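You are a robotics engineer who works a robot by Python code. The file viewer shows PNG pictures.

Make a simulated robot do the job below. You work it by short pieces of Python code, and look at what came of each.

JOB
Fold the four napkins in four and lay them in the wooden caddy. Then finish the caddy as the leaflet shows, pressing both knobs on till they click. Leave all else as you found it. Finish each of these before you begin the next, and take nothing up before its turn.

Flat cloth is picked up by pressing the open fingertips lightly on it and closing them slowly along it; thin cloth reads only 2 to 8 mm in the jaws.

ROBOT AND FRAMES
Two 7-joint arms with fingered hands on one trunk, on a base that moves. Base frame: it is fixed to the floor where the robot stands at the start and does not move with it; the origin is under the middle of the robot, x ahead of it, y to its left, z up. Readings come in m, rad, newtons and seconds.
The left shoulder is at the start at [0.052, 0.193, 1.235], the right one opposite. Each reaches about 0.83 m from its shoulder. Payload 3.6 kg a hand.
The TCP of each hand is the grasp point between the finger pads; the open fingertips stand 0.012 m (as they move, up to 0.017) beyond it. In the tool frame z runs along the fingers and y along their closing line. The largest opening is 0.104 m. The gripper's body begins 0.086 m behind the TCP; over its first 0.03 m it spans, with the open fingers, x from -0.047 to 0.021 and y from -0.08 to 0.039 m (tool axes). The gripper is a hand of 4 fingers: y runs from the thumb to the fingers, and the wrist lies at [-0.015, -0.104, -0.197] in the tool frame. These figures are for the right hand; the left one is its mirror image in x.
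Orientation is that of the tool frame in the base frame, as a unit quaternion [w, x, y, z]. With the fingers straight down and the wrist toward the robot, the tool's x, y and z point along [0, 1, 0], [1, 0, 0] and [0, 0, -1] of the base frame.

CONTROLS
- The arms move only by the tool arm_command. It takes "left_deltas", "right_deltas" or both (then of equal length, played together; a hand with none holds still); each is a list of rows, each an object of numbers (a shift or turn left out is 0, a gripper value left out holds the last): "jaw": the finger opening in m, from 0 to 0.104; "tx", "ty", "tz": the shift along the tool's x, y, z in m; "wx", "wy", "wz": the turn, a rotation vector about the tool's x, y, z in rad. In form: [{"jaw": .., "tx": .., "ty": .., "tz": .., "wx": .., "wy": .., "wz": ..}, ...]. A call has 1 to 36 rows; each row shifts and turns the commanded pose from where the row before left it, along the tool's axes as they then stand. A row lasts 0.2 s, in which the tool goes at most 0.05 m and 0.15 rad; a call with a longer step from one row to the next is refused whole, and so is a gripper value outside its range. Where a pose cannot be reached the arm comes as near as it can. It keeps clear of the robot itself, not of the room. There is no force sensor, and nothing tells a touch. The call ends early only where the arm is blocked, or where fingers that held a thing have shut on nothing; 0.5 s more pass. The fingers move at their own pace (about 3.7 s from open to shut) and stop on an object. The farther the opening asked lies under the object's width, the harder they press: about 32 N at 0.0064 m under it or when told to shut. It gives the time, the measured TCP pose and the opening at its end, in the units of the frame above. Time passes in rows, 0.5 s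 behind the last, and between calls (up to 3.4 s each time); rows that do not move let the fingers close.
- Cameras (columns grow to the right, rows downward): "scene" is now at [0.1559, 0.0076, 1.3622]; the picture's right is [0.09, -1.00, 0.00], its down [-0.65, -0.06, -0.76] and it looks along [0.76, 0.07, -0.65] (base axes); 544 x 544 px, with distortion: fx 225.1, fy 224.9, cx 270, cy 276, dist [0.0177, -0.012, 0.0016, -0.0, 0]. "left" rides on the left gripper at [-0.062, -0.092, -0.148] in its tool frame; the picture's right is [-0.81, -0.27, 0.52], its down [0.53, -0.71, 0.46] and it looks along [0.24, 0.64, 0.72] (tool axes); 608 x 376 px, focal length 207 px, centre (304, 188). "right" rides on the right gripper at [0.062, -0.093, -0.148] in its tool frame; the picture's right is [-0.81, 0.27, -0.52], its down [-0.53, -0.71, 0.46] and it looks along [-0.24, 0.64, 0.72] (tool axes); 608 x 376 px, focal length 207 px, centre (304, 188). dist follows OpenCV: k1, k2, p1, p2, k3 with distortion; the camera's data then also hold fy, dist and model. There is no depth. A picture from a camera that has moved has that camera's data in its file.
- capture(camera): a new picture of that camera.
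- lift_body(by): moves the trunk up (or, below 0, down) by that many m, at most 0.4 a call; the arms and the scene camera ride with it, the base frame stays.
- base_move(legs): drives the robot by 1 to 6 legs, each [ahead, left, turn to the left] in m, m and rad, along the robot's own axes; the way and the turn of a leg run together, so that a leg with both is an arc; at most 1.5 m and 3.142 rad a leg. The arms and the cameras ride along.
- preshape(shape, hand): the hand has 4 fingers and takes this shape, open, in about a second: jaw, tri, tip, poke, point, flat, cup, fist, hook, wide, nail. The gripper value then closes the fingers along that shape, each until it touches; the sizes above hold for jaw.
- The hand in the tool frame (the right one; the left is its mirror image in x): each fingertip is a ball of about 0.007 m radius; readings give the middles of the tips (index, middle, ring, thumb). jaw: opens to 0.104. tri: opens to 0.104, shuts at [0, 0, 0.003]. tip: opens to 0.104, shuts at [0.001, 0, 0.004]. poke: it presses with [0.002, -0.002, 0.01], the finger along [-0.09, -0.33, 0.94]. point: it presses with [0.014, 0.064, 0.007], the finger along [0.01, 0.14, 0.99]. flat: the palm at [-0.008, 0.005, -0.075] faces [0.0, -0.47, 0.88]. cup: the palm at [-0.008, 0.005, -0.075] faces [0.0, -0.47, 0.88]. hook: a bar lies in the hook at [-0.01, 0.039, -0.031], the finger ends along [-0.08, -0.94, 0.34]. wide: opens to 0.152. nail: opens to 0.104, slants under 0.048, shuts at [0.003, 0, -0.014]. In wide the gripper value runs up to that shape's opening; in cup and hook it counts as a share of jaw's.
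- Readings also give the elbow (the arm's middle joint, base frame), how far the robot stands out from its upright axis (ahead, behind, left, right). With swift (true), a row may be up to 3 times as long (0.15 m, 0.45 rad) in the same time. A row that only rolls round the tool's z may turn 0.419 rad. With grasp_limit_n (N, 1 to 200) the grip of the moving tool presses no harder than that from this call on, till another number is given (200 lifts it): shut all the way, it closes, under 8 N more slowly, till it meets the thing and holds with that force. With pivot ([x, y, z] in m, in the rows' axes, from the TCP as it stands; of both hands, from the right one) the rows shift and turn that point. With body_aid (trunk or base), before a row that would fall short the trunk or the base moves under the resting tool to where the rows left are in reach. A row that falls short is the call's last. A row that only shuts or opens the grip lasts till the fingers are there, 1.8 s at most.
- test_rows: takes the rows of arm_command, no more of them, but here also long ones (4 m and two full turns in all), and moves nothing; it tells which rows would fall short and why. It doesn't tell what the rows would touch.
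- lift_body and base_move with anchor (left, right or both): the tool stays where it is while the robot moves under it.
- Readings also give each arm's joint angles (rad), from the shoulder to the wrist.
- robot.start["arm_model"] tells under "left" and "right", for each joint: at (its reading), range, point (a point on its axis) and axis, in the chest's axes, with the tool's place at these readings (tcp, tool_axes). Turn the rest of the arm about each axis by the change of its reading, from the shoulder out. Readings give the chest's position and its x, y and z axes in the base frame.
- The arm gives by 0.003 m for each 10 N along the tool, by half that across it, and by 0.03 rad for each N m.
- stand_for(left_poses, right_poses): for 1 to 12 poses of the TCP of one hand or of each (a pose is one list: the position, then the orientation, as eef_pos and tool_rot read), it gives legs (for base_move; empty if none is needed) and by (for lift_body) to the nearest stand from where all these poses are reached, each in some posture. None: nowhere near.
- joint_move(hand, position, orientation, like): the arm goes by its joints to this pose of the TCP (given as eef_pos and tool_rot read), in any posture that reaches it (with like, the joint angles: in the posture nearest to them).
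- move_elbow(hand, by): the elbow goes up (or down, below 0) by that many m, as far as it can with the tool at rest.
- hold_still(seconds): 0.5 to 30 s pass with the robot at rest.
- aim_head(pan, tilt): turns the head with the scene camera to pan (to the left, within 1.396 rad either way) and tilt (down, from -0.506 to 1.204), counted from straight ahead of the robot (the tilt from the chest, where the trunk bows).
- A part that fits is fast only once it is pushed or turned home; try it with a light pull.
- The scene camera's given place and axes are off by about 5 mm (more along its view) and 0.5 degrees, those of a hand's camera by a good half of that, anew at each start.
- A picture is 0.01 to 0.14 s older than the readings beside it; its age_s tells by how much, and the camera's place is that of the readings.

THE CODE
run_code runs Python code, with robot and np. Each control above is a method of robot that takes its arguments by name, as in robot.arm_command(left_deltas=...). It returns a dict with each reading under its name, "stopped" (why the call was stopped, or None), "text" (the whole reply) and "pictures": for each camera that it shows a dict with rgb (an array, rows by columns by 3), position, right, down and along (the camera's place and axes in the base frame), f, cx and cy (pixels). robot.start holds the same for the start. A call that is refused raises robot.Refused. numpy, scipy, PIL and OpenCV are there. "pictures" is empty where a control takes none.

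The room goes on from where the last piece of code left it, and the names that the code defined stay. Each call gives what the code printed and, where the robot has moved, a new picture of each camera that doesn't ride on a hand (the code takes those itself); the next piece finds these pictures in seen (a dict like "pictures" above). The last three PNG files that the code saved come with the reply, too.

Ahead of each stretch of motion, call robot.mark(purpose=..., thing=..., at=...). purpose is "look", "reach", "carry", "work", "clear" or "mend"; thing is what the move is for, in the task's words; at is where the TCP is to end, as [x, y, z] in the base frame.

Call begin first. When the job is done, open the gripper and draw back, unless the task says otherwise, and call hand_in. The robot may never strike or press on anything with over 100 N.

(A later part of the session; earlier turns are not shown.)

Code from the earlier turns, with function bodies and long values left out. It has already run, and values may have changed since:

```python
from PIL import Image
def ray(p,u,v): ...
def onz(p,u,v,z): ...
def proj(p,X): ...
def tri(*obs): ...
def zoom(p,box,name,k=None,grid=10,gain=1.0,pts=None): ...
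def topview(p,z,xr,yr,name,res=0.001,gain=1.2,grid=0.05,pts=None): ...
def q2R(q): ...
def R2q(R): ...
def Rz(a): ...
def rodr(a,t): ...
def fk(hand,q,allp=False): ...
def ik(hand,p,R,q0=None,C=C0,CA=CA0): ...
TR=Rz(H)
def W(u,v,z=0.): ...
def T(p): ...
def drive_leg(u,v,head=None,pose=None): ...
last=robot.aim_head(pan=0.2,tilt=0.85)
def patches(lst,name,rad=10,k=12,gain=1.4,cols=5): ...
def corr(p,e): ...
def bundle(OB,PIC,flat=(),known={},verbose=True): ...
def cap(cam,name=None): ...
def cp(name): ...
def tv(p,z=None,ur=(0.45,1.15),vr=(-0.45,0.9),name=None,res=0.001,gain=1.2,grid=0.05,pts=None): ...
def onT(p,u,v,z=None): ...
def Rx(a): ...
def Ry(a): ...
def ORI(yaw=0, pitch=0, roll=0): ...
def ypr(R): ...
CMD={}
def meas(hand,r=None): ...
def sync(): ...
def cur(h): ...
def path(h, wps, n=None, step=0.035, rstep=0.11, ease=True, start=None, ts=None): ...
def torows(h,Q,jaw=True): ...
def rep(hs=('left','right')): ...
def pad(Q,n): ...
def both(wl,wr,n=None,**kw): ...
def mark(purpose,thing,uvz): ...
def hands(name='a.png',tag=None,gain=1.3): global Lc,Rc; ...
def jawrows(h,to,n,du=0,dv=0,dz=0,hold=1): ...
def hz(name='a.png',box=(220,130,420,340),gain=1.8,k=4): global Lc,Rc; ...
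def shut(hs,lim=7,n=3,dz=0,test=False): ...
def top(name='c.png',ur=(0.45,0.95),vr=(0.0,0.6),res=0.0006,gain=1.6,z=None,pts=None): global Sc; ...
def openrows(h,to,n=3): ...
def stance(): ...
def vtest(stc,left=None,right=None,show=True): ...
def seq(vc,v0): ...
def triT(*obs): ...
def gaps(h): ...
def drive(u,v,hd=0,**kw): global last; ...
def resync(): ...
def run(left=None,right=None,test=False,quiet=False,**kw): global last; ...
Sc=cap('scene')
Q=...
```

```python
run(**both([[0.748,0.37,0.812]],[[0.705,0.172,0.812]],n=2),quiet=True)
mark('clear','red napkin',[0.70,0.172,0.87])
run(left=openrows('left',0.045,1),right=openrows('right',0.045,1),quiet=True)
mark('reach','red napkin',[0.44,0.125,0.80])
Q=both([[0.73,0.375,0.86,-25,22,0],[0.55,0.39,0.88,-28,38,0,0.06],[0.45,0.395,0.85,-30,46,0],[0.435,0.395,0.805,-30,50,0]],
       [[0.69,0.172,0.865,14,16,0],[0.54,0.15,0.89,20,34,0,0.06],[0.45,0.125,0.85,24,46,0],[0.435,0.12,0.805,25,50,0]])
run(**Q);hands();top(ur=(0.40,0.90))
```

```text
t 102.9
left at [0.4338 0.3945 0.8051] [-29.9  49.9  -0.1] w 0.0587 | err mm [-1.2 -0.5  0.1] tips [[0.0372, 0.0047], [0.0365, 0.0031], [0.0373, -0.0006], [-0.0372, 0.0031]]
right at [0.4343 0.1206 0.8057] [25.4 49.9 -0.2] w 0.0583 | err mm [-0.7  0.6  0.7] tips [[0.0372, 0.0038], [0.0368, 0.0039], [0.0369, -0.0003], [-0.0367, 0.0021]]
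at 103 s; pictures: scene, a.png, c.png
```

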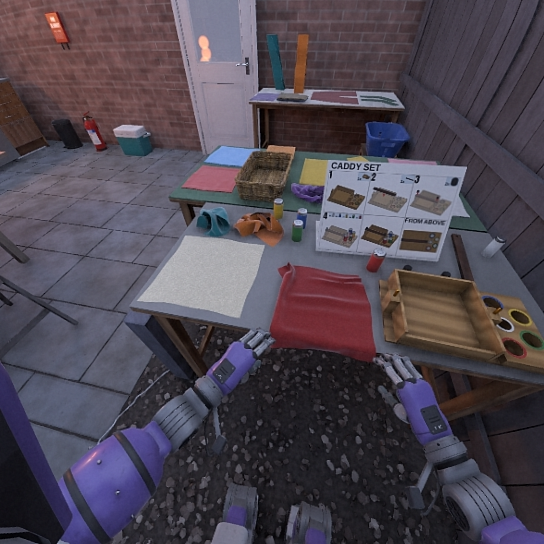

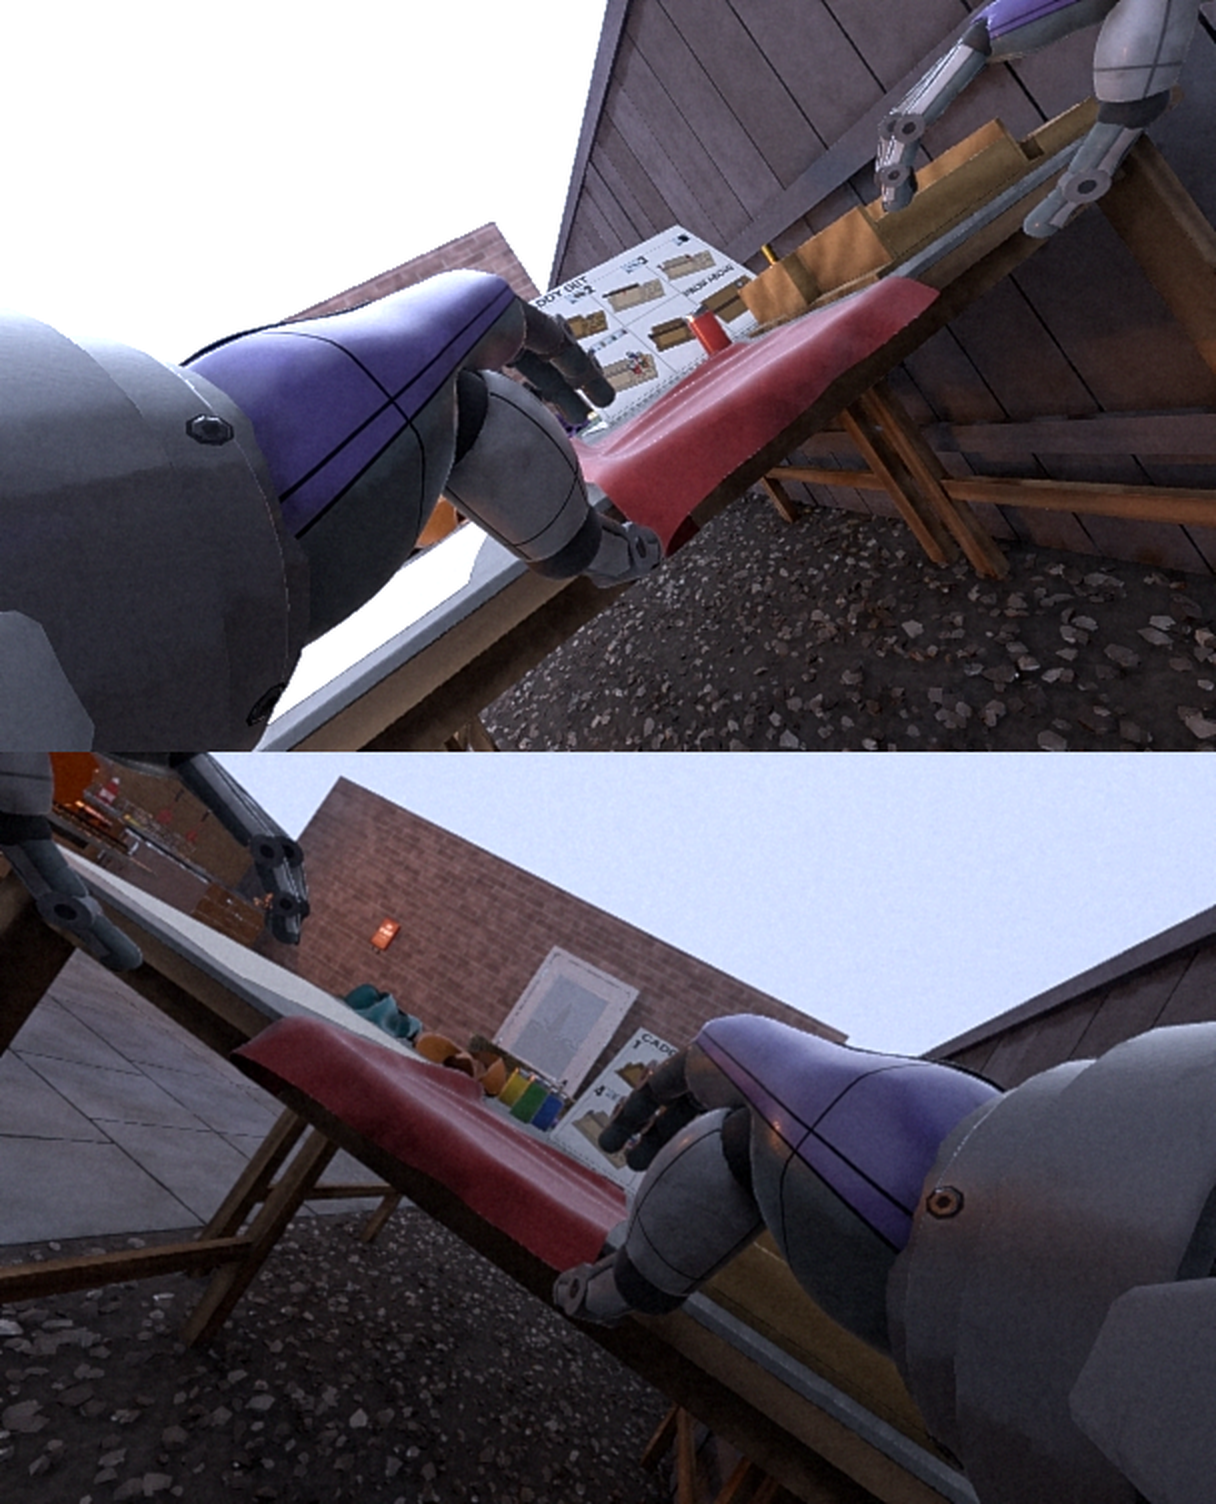

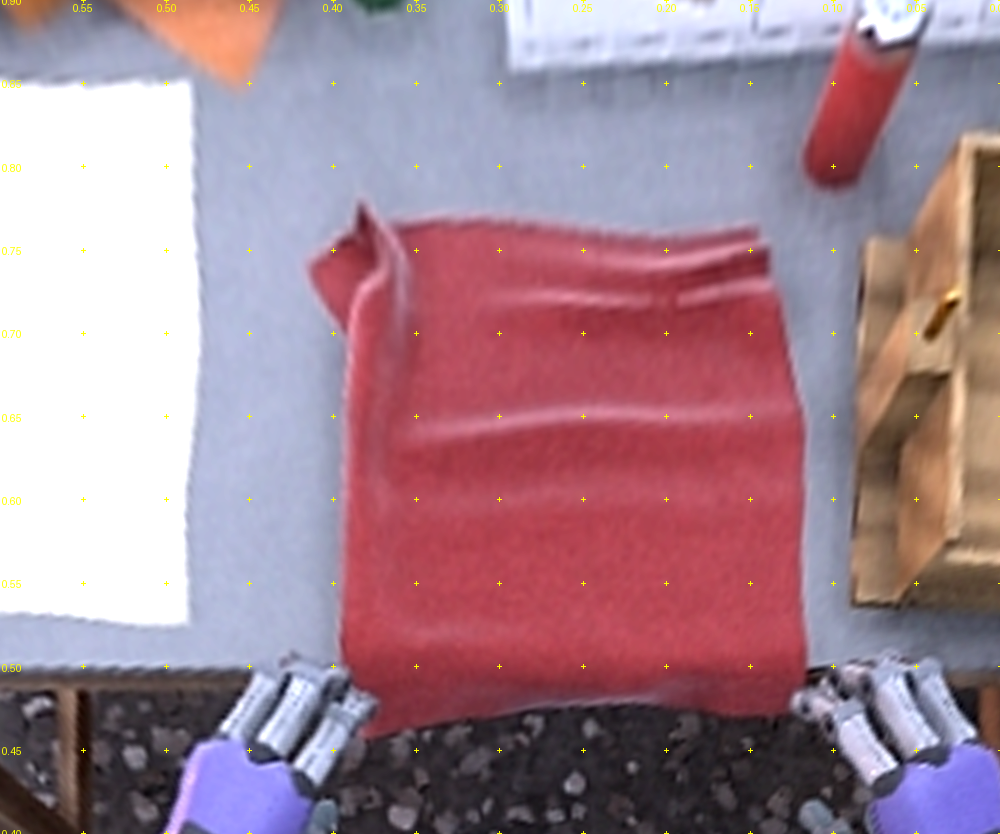

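```python
zoom(Lc,(280,200,380,300),'a.png',gain=2.6)
zoom(Rc,(100,115,200,195),'b.png',gain=3)
im1=zoom(Lc,(420,120,490,180),None,k=9,gain=2.4);im2=zoom(Rc,(250,215,320,275),None,k=9,gain=3)
im3=zoom(Sc,(255,325,295,360),None,k=15,gain=1.8);im4=zoom(Sc,(350,340,390,375),None,k=15,gain=1.8)
Wd=Image.new('RGB',(1260,1080));Wd.paste(im1,(0,0));Wd.paste(im2,(630,0));Wd.paste(im3,(0,545));Wd.paste(im4,(630,545));Wd.save('c.png')
```

```text
at 103 s; pictures: a.png, b.png, c.png
```

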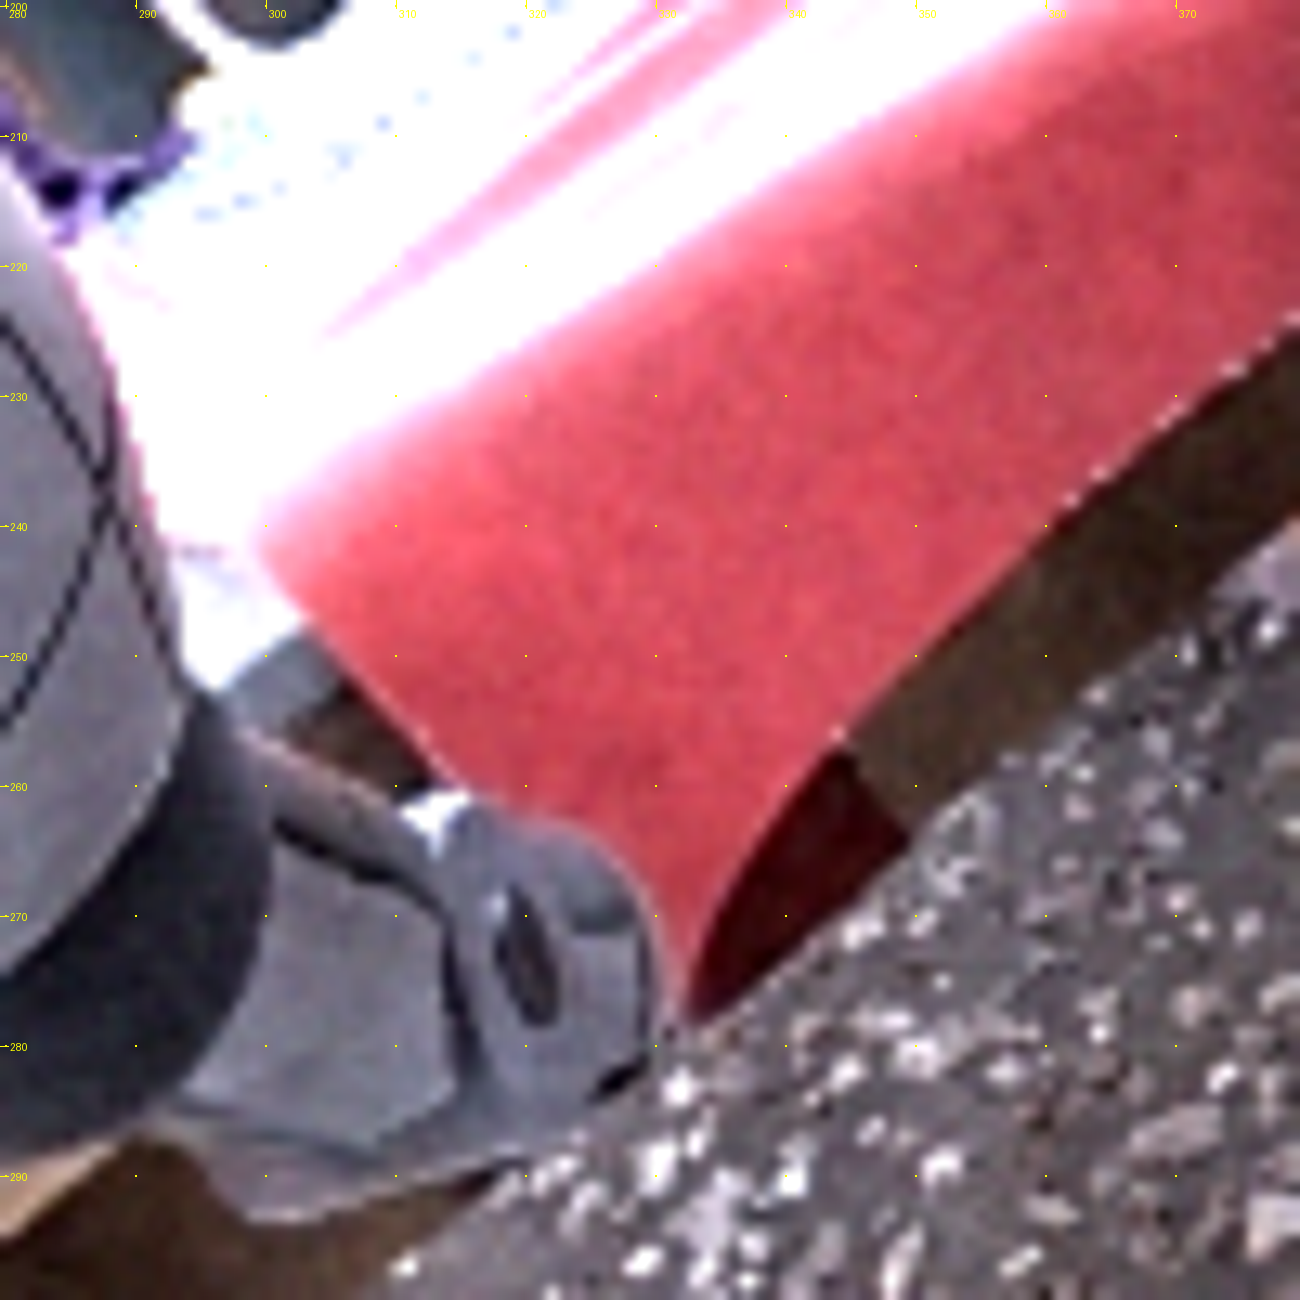

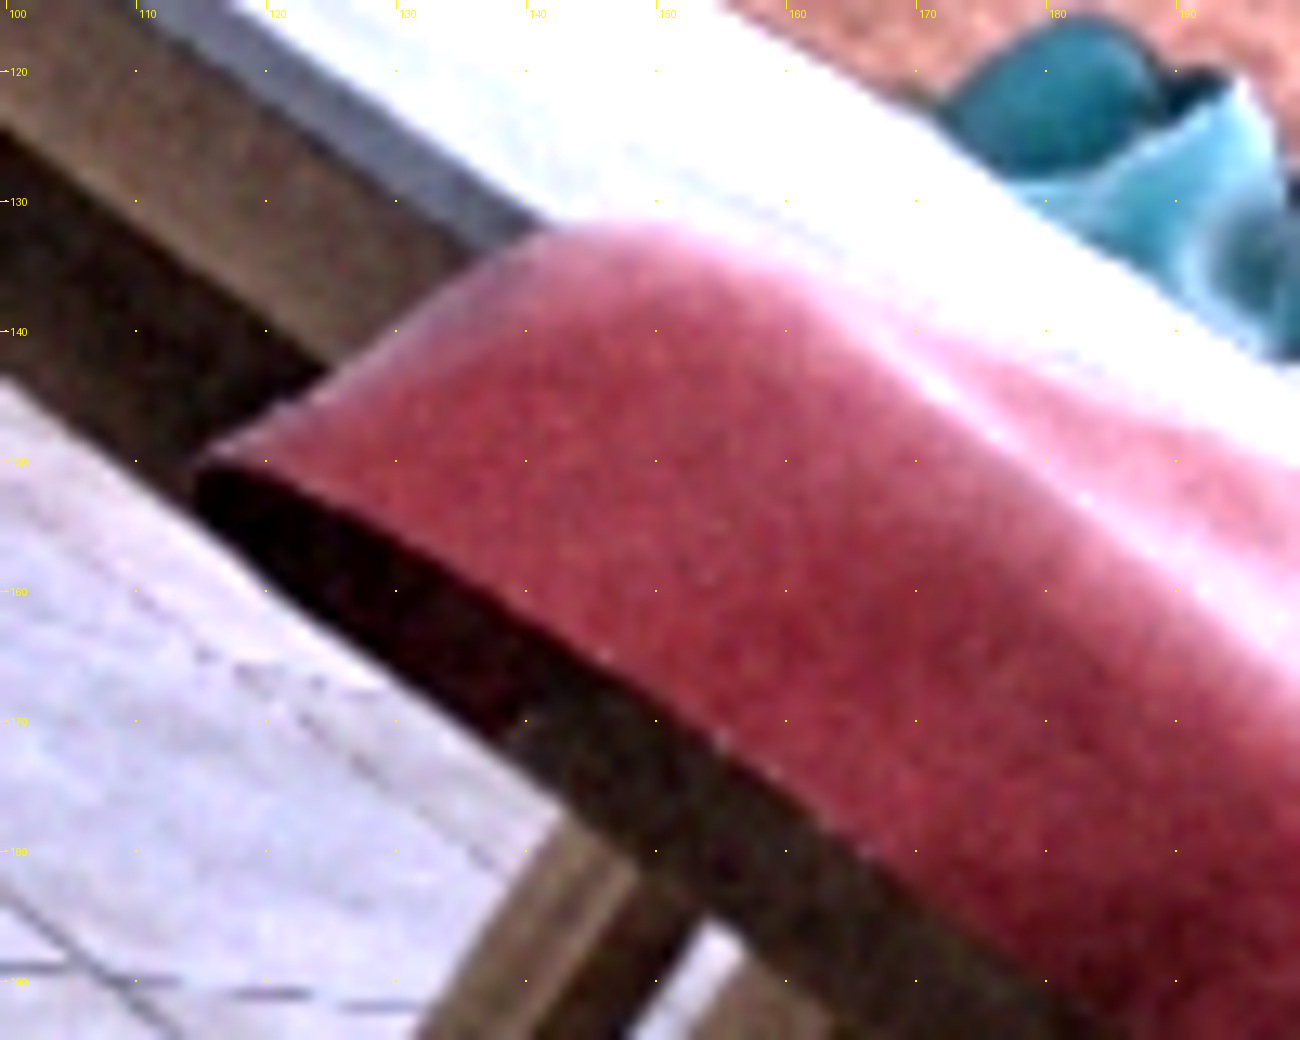

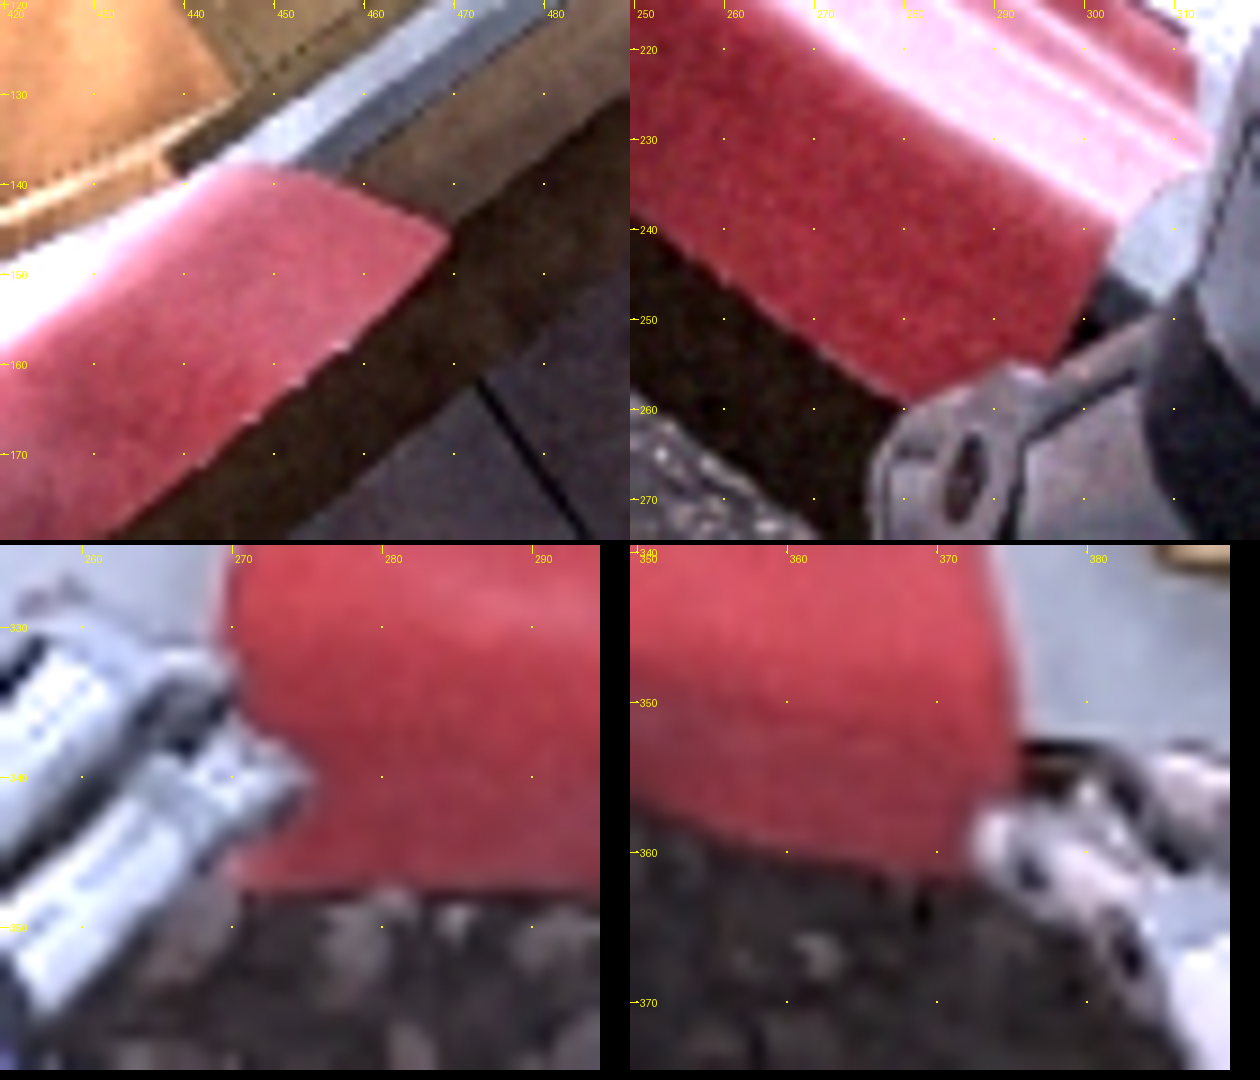

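```python
print('fold end',triT((Lc,331.5,278.5),(Rc,114.8,150.3),(Sc,270,347.7)))
print('hidden corner',triT((Lc,349.5,264),(Rc,137,171.5)))
print('right corner',triT((Lc,470,146),(Sc,374,362.5)),triT((Lc,470,146),(Rc,289.5,266.5)))
def onu(p,x,y,u):
    o,d=ray(p,x,y);o=T(o);d=T(d);return (o+d*(u-o[0])/d[0]).round(4)
print('edge bottom',onu(Lc,470,143,0.498),onu(Lc,452,137.5,0.498),onu(Lc,455,138.5,0.498),onu(Rc,100,124.5,.498))
```

```text
fold end (array([0.4748, 0.3893, 0.7411]), [0.003, 0.002, 0.0028])
hidden corner (array([0.4946, 0.3616, 0.731 ]), [0.0003, 0.0003])
right corner (array([0.4838, 0.1131, 0.7564]), [0.0005, 0.0005]) (array([0.4836, 0.1134, 0.7553]), [0.0013, 0.0013])
edge bottom [0.498  0.0909 0.7556] [0.498  0.1152 0.7791] [0.498  0.1113 0.7751] [0.498  0.4671 0.7517]
at 103 s; pictures: none, as the robot has not moved
```

```python
def thumb_at(u,v,z,yaw,pitch,jaw,roll=0):
    R=TR.T@ORI(yaw,pitch,roll);p=np.array([u,v,z])-R@np.array([0,-(jaw/2+0.0073),0.003])
    return [*p,yaw,pitch,roll,jaw]
mark('reach','red napkin',[0.485,0.131,0.785])
w=[thumb_at(0.46,0.127,0.738,25,60,0.06),thumb_at(0.489,0.131,0.738,25,60,0.06)]
run(right=path('right',w,n=7));hz(box=(220,130,440,340))
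```

```text
t 104.7
right at [0.5027 0.1386 0.7716] [25.4 59.7 -0. ] w 0.0583 | err mm [-0.9  0.8 -0.2] tips [[0.0372, 0.0038], [0.0368, 0.0039], [0.0369, -0.0003], [-0.0367, 0.0021]]
at 105 s; pictures: scene, a.png
```

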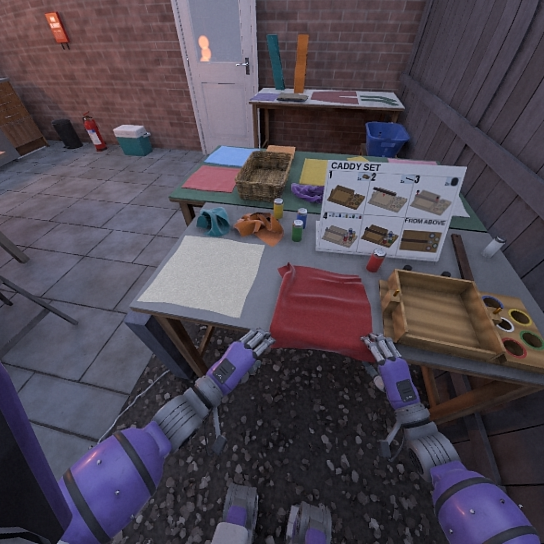

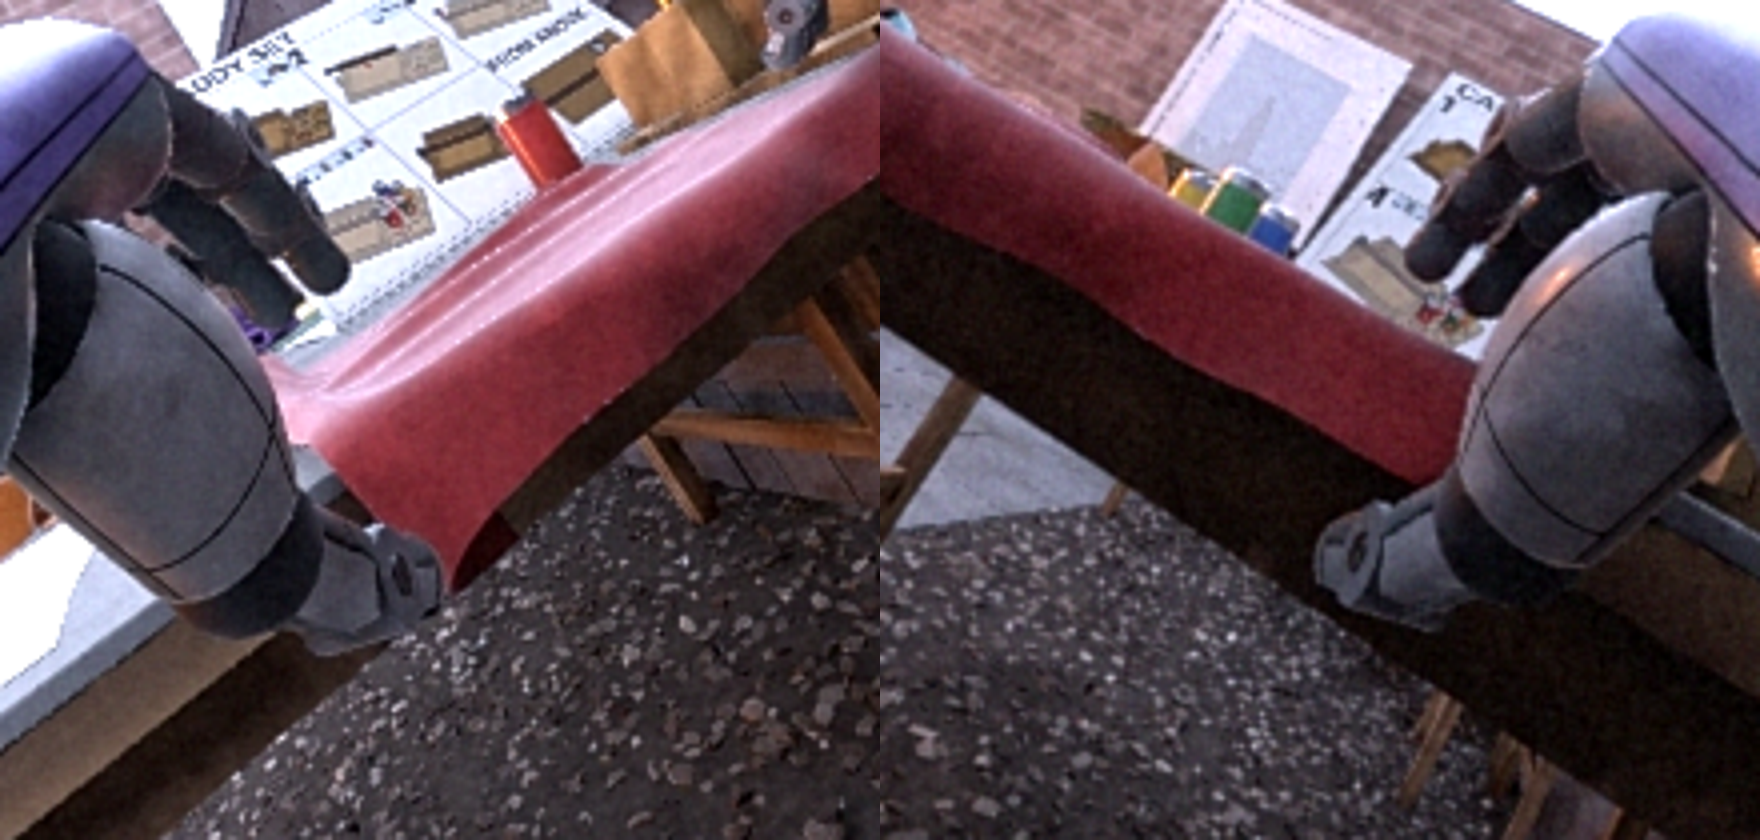

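```python
w=[thumb_at(0.4895,0.131,0.749,25,60,0.053),thumb_at(0.479,0.131,0.762,25,60,0.043),thumb_at(0.474,0.131,0.773,25,60,0.035),thumb_at(0.483,0.131,0.773,25,60,0.027)]
run(right=path('right',w,n=9));Lc=cap('left');Rc=cap('right')
a=zoom(Lc,(400,80,520,190),None,k=7,gain=2.2,grid=0);b=zoom(Rc,(240,170,360,280),None,k=7,gain=2.8,grid=0)
def side(ims,name='a.png'):
    Wd=Image.new('RGB',(sum(i.width for i in ims),max(i.height for i in ims)));x=0
    for i in ims: Wd.paste(i,(x,0));x+=i.width
    Wd.save(name)
side([a,b])
```

```text
t 107.0
right at [0.4892 0.1354 0.7932] [25.4 59.7 -0. ] w 0.0281 | err mm [-0.9  1.1  0.7] tips [[0.021, 0.0042], [0.0223, 0.0039], [0.0199, 0.0], [-0.0208, 0.0026]]
at 107 s; pictures: scene, a.png
```

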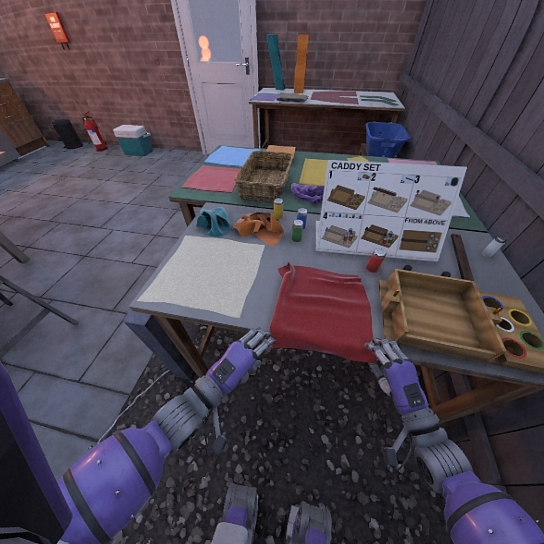

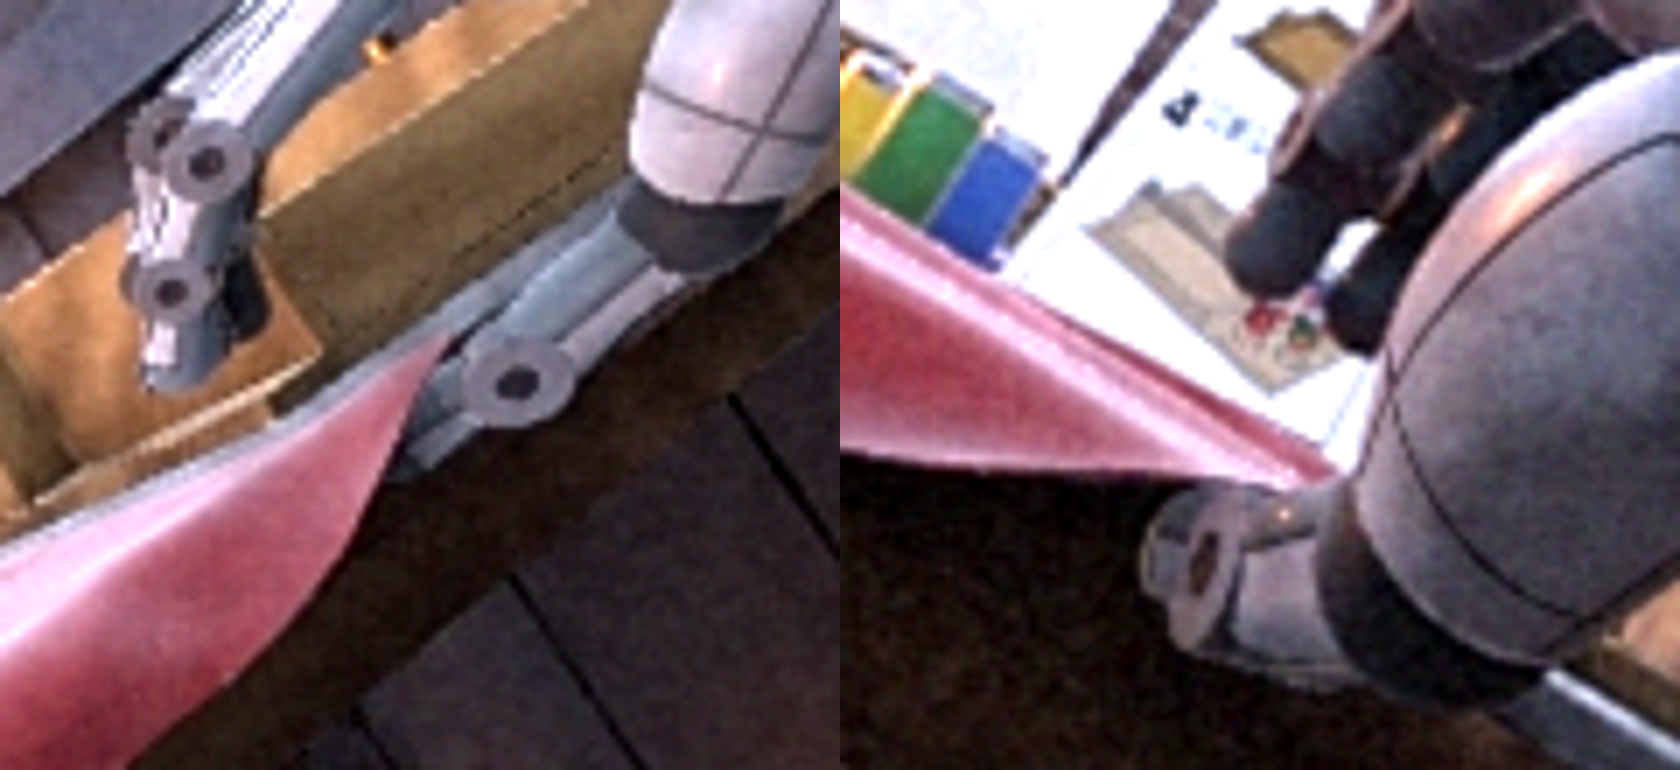

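```python
mark('work','red napkin',[0.46,0.16,0.98])
shut(('right',),7,n=2);print(gaps('right'))
run(right=path('right',[[0.48,0.137,0.83,25,58,0],[0.465,0.165,0.96,28,50,0]]));print(gaps('right'))
hands();top(ur=(0.40,0.90))
```

```text
t 108.9
right at [0.4893 0.1353 0.7934] [25.3 59.7 -0.1] w 0.0 | err mm [-0.8  1.   0.9] tips [[0.0033, 0.0034], [0.0033, 0.0057], [0.0002, 0.0004], [-0.0081, 0.0033]]
[0.0114 0.0114 0.0083]
t 111.1
right at [0.4639 0.1661 0.9605] [28.5 50.  -0.2] w 0.0 | err mm [-1.1  1.1  0.5] tips [[0.0033, 0.0034], [0.0033, 0.0057], [0.0002, 0.0004], [-0.0081, 0.0033]]
[0.0114 0.0114 0.0083]
at 112 s; pictures: scene, a.png, c.png
```

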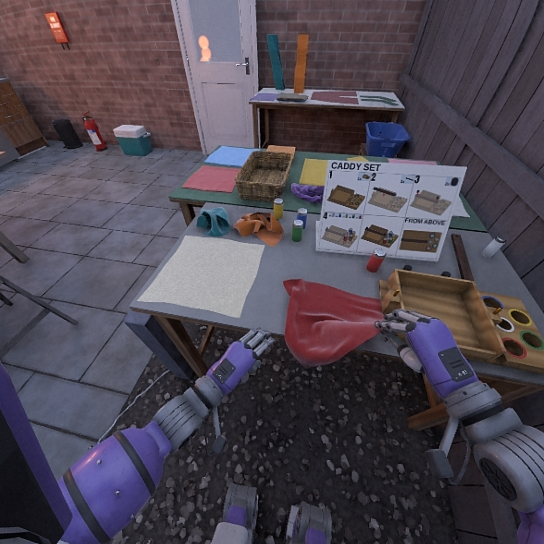

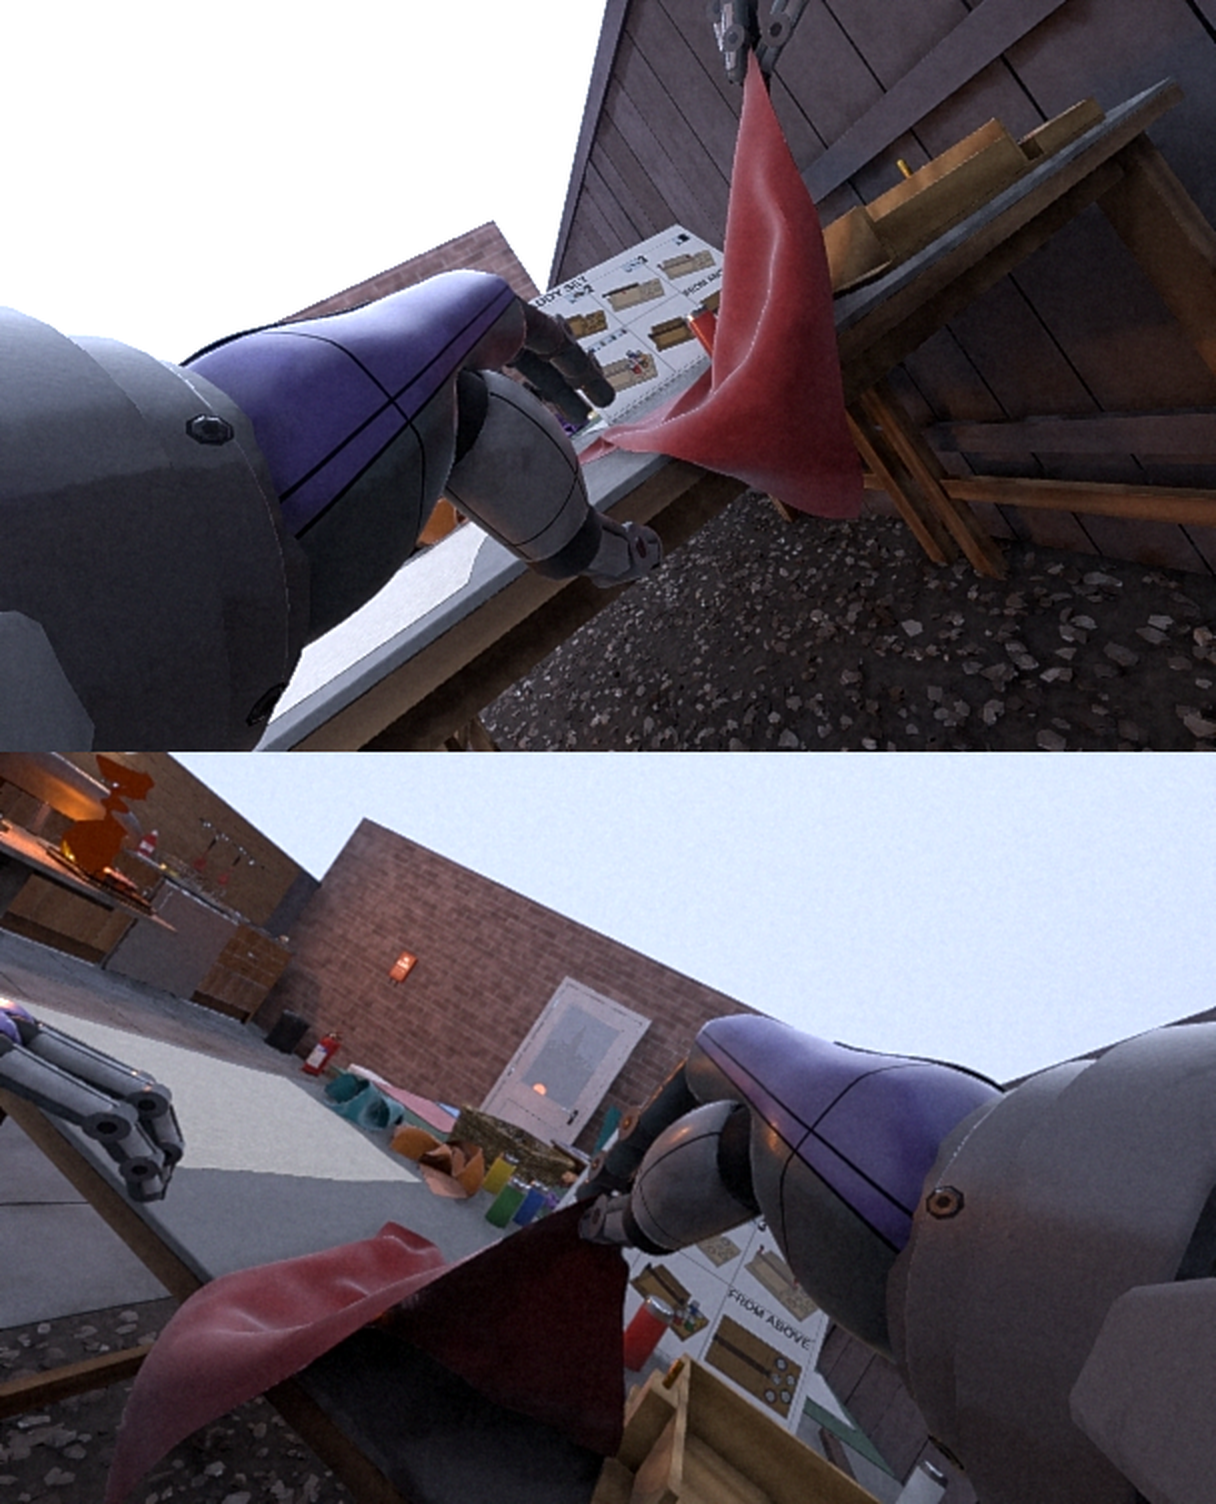

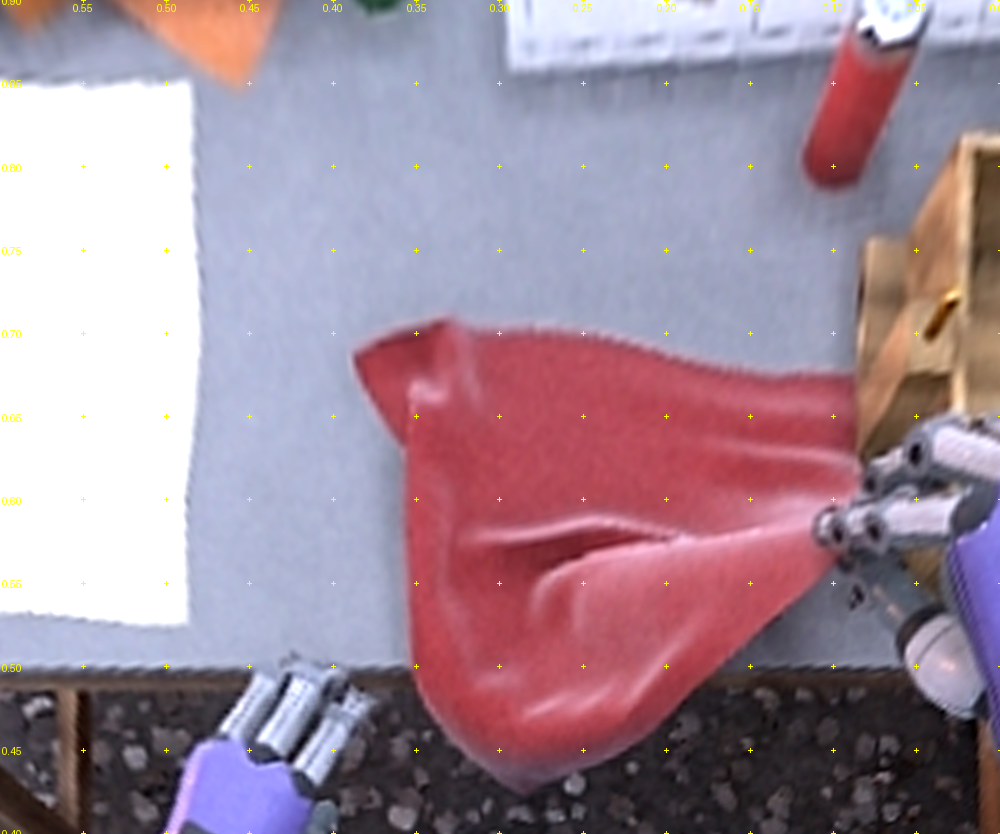

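```python
zoom(Lc,(290,120,470,290),'a.png',gain=2.2)
zoom(Rc,(20,220,240,376),'b.png',gain=3)
```

```text
at 112 s; pictures: a.png, b.png
```

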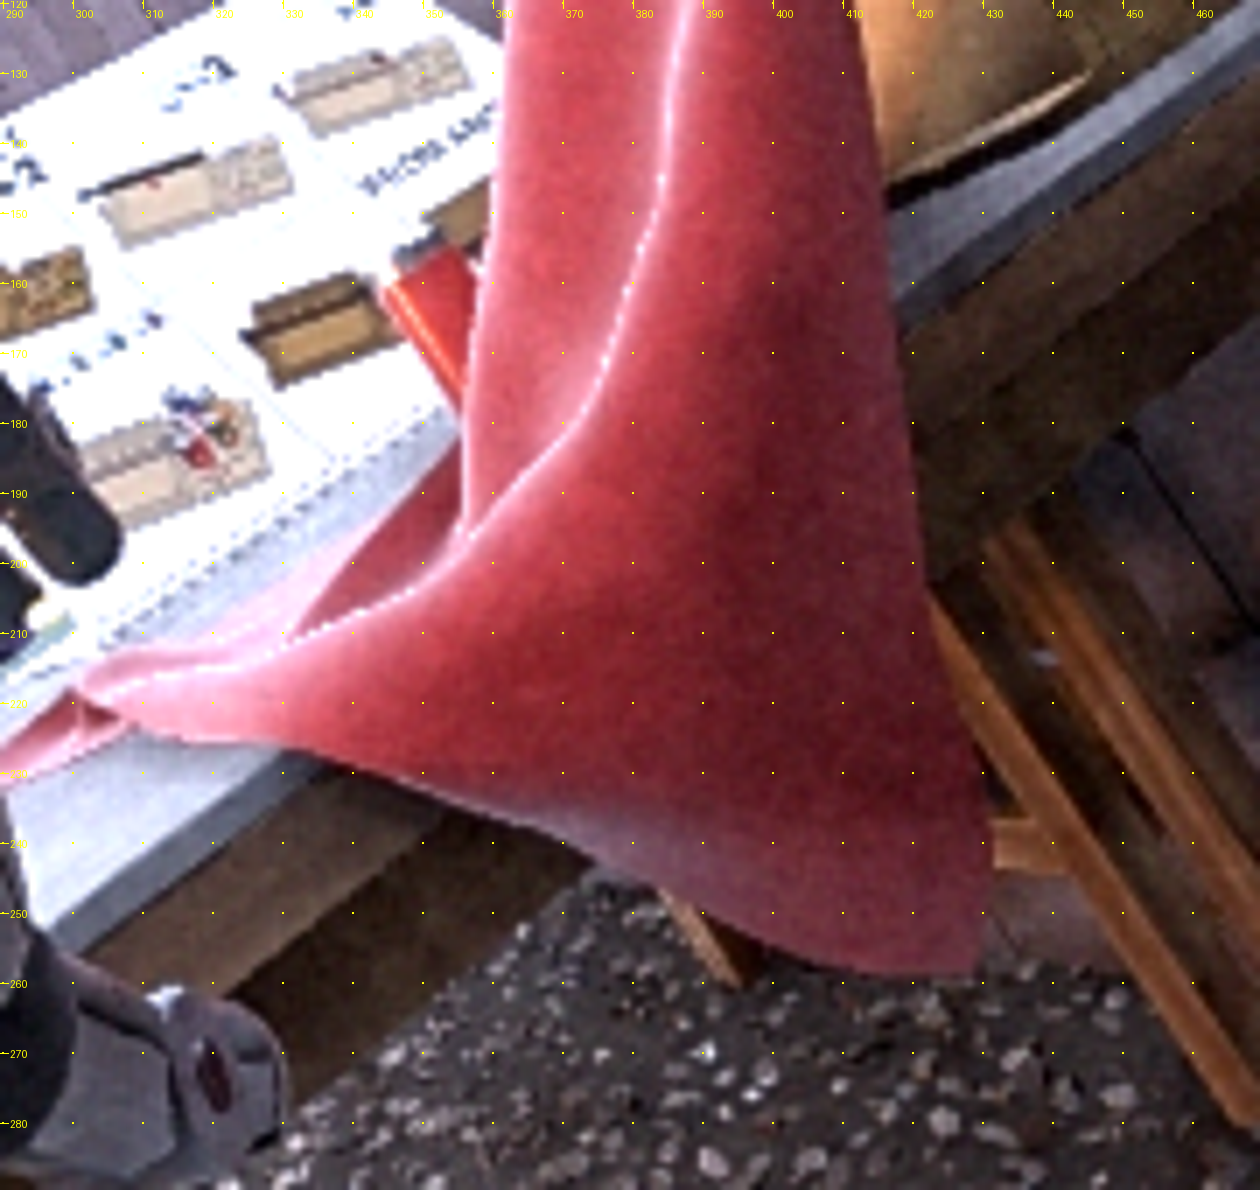

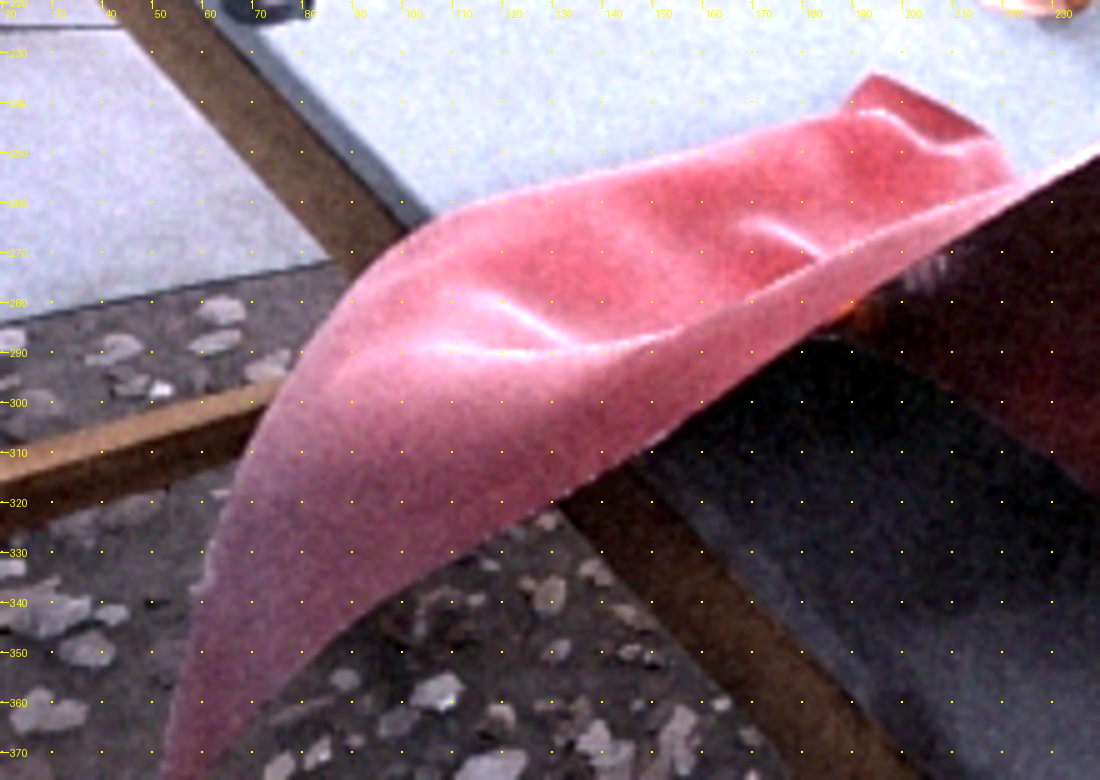

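```python
mark('mend','red napkin',[0.60,0.25,1.2])
Q=both([[0.43,0.43,0.86,-15,40,-15],[0.49,0.43,0.91,25,10,-65,0.06]],[[0.50,0.19,1.06,32,50,0],[0.60,0.25,1.20,35,50,0]],n=16)
run(**Q);hands();Sc=cap('scene');zoom(Sc,(220,150,440,380),'b.png',grid=20,gain=1.8)
```

```text
t 115.1
left at [0.4893 0.4298 0.9099] [ 24.8   9.6 -64.7] w 0.0587 | err mm [-0.7 -0.2 -0.1] tips [[0.0372, 0.0047], [0.0365, 0.0031], [0.0373, -0.0006], [-0.0372, 0.0031]]
right at [0.5997 0.2515 1.2   ] [35.3 49.9  0.1] w 0.0 | err mm [-0.3  1.5  0. ] tips [[0.0033, 0.0034], [0.0033, 0.0057], [0.0002, 0.0004], [-0.0081, 0.0033]]
at 117 s; pictures: scene, a.png, b.png
```

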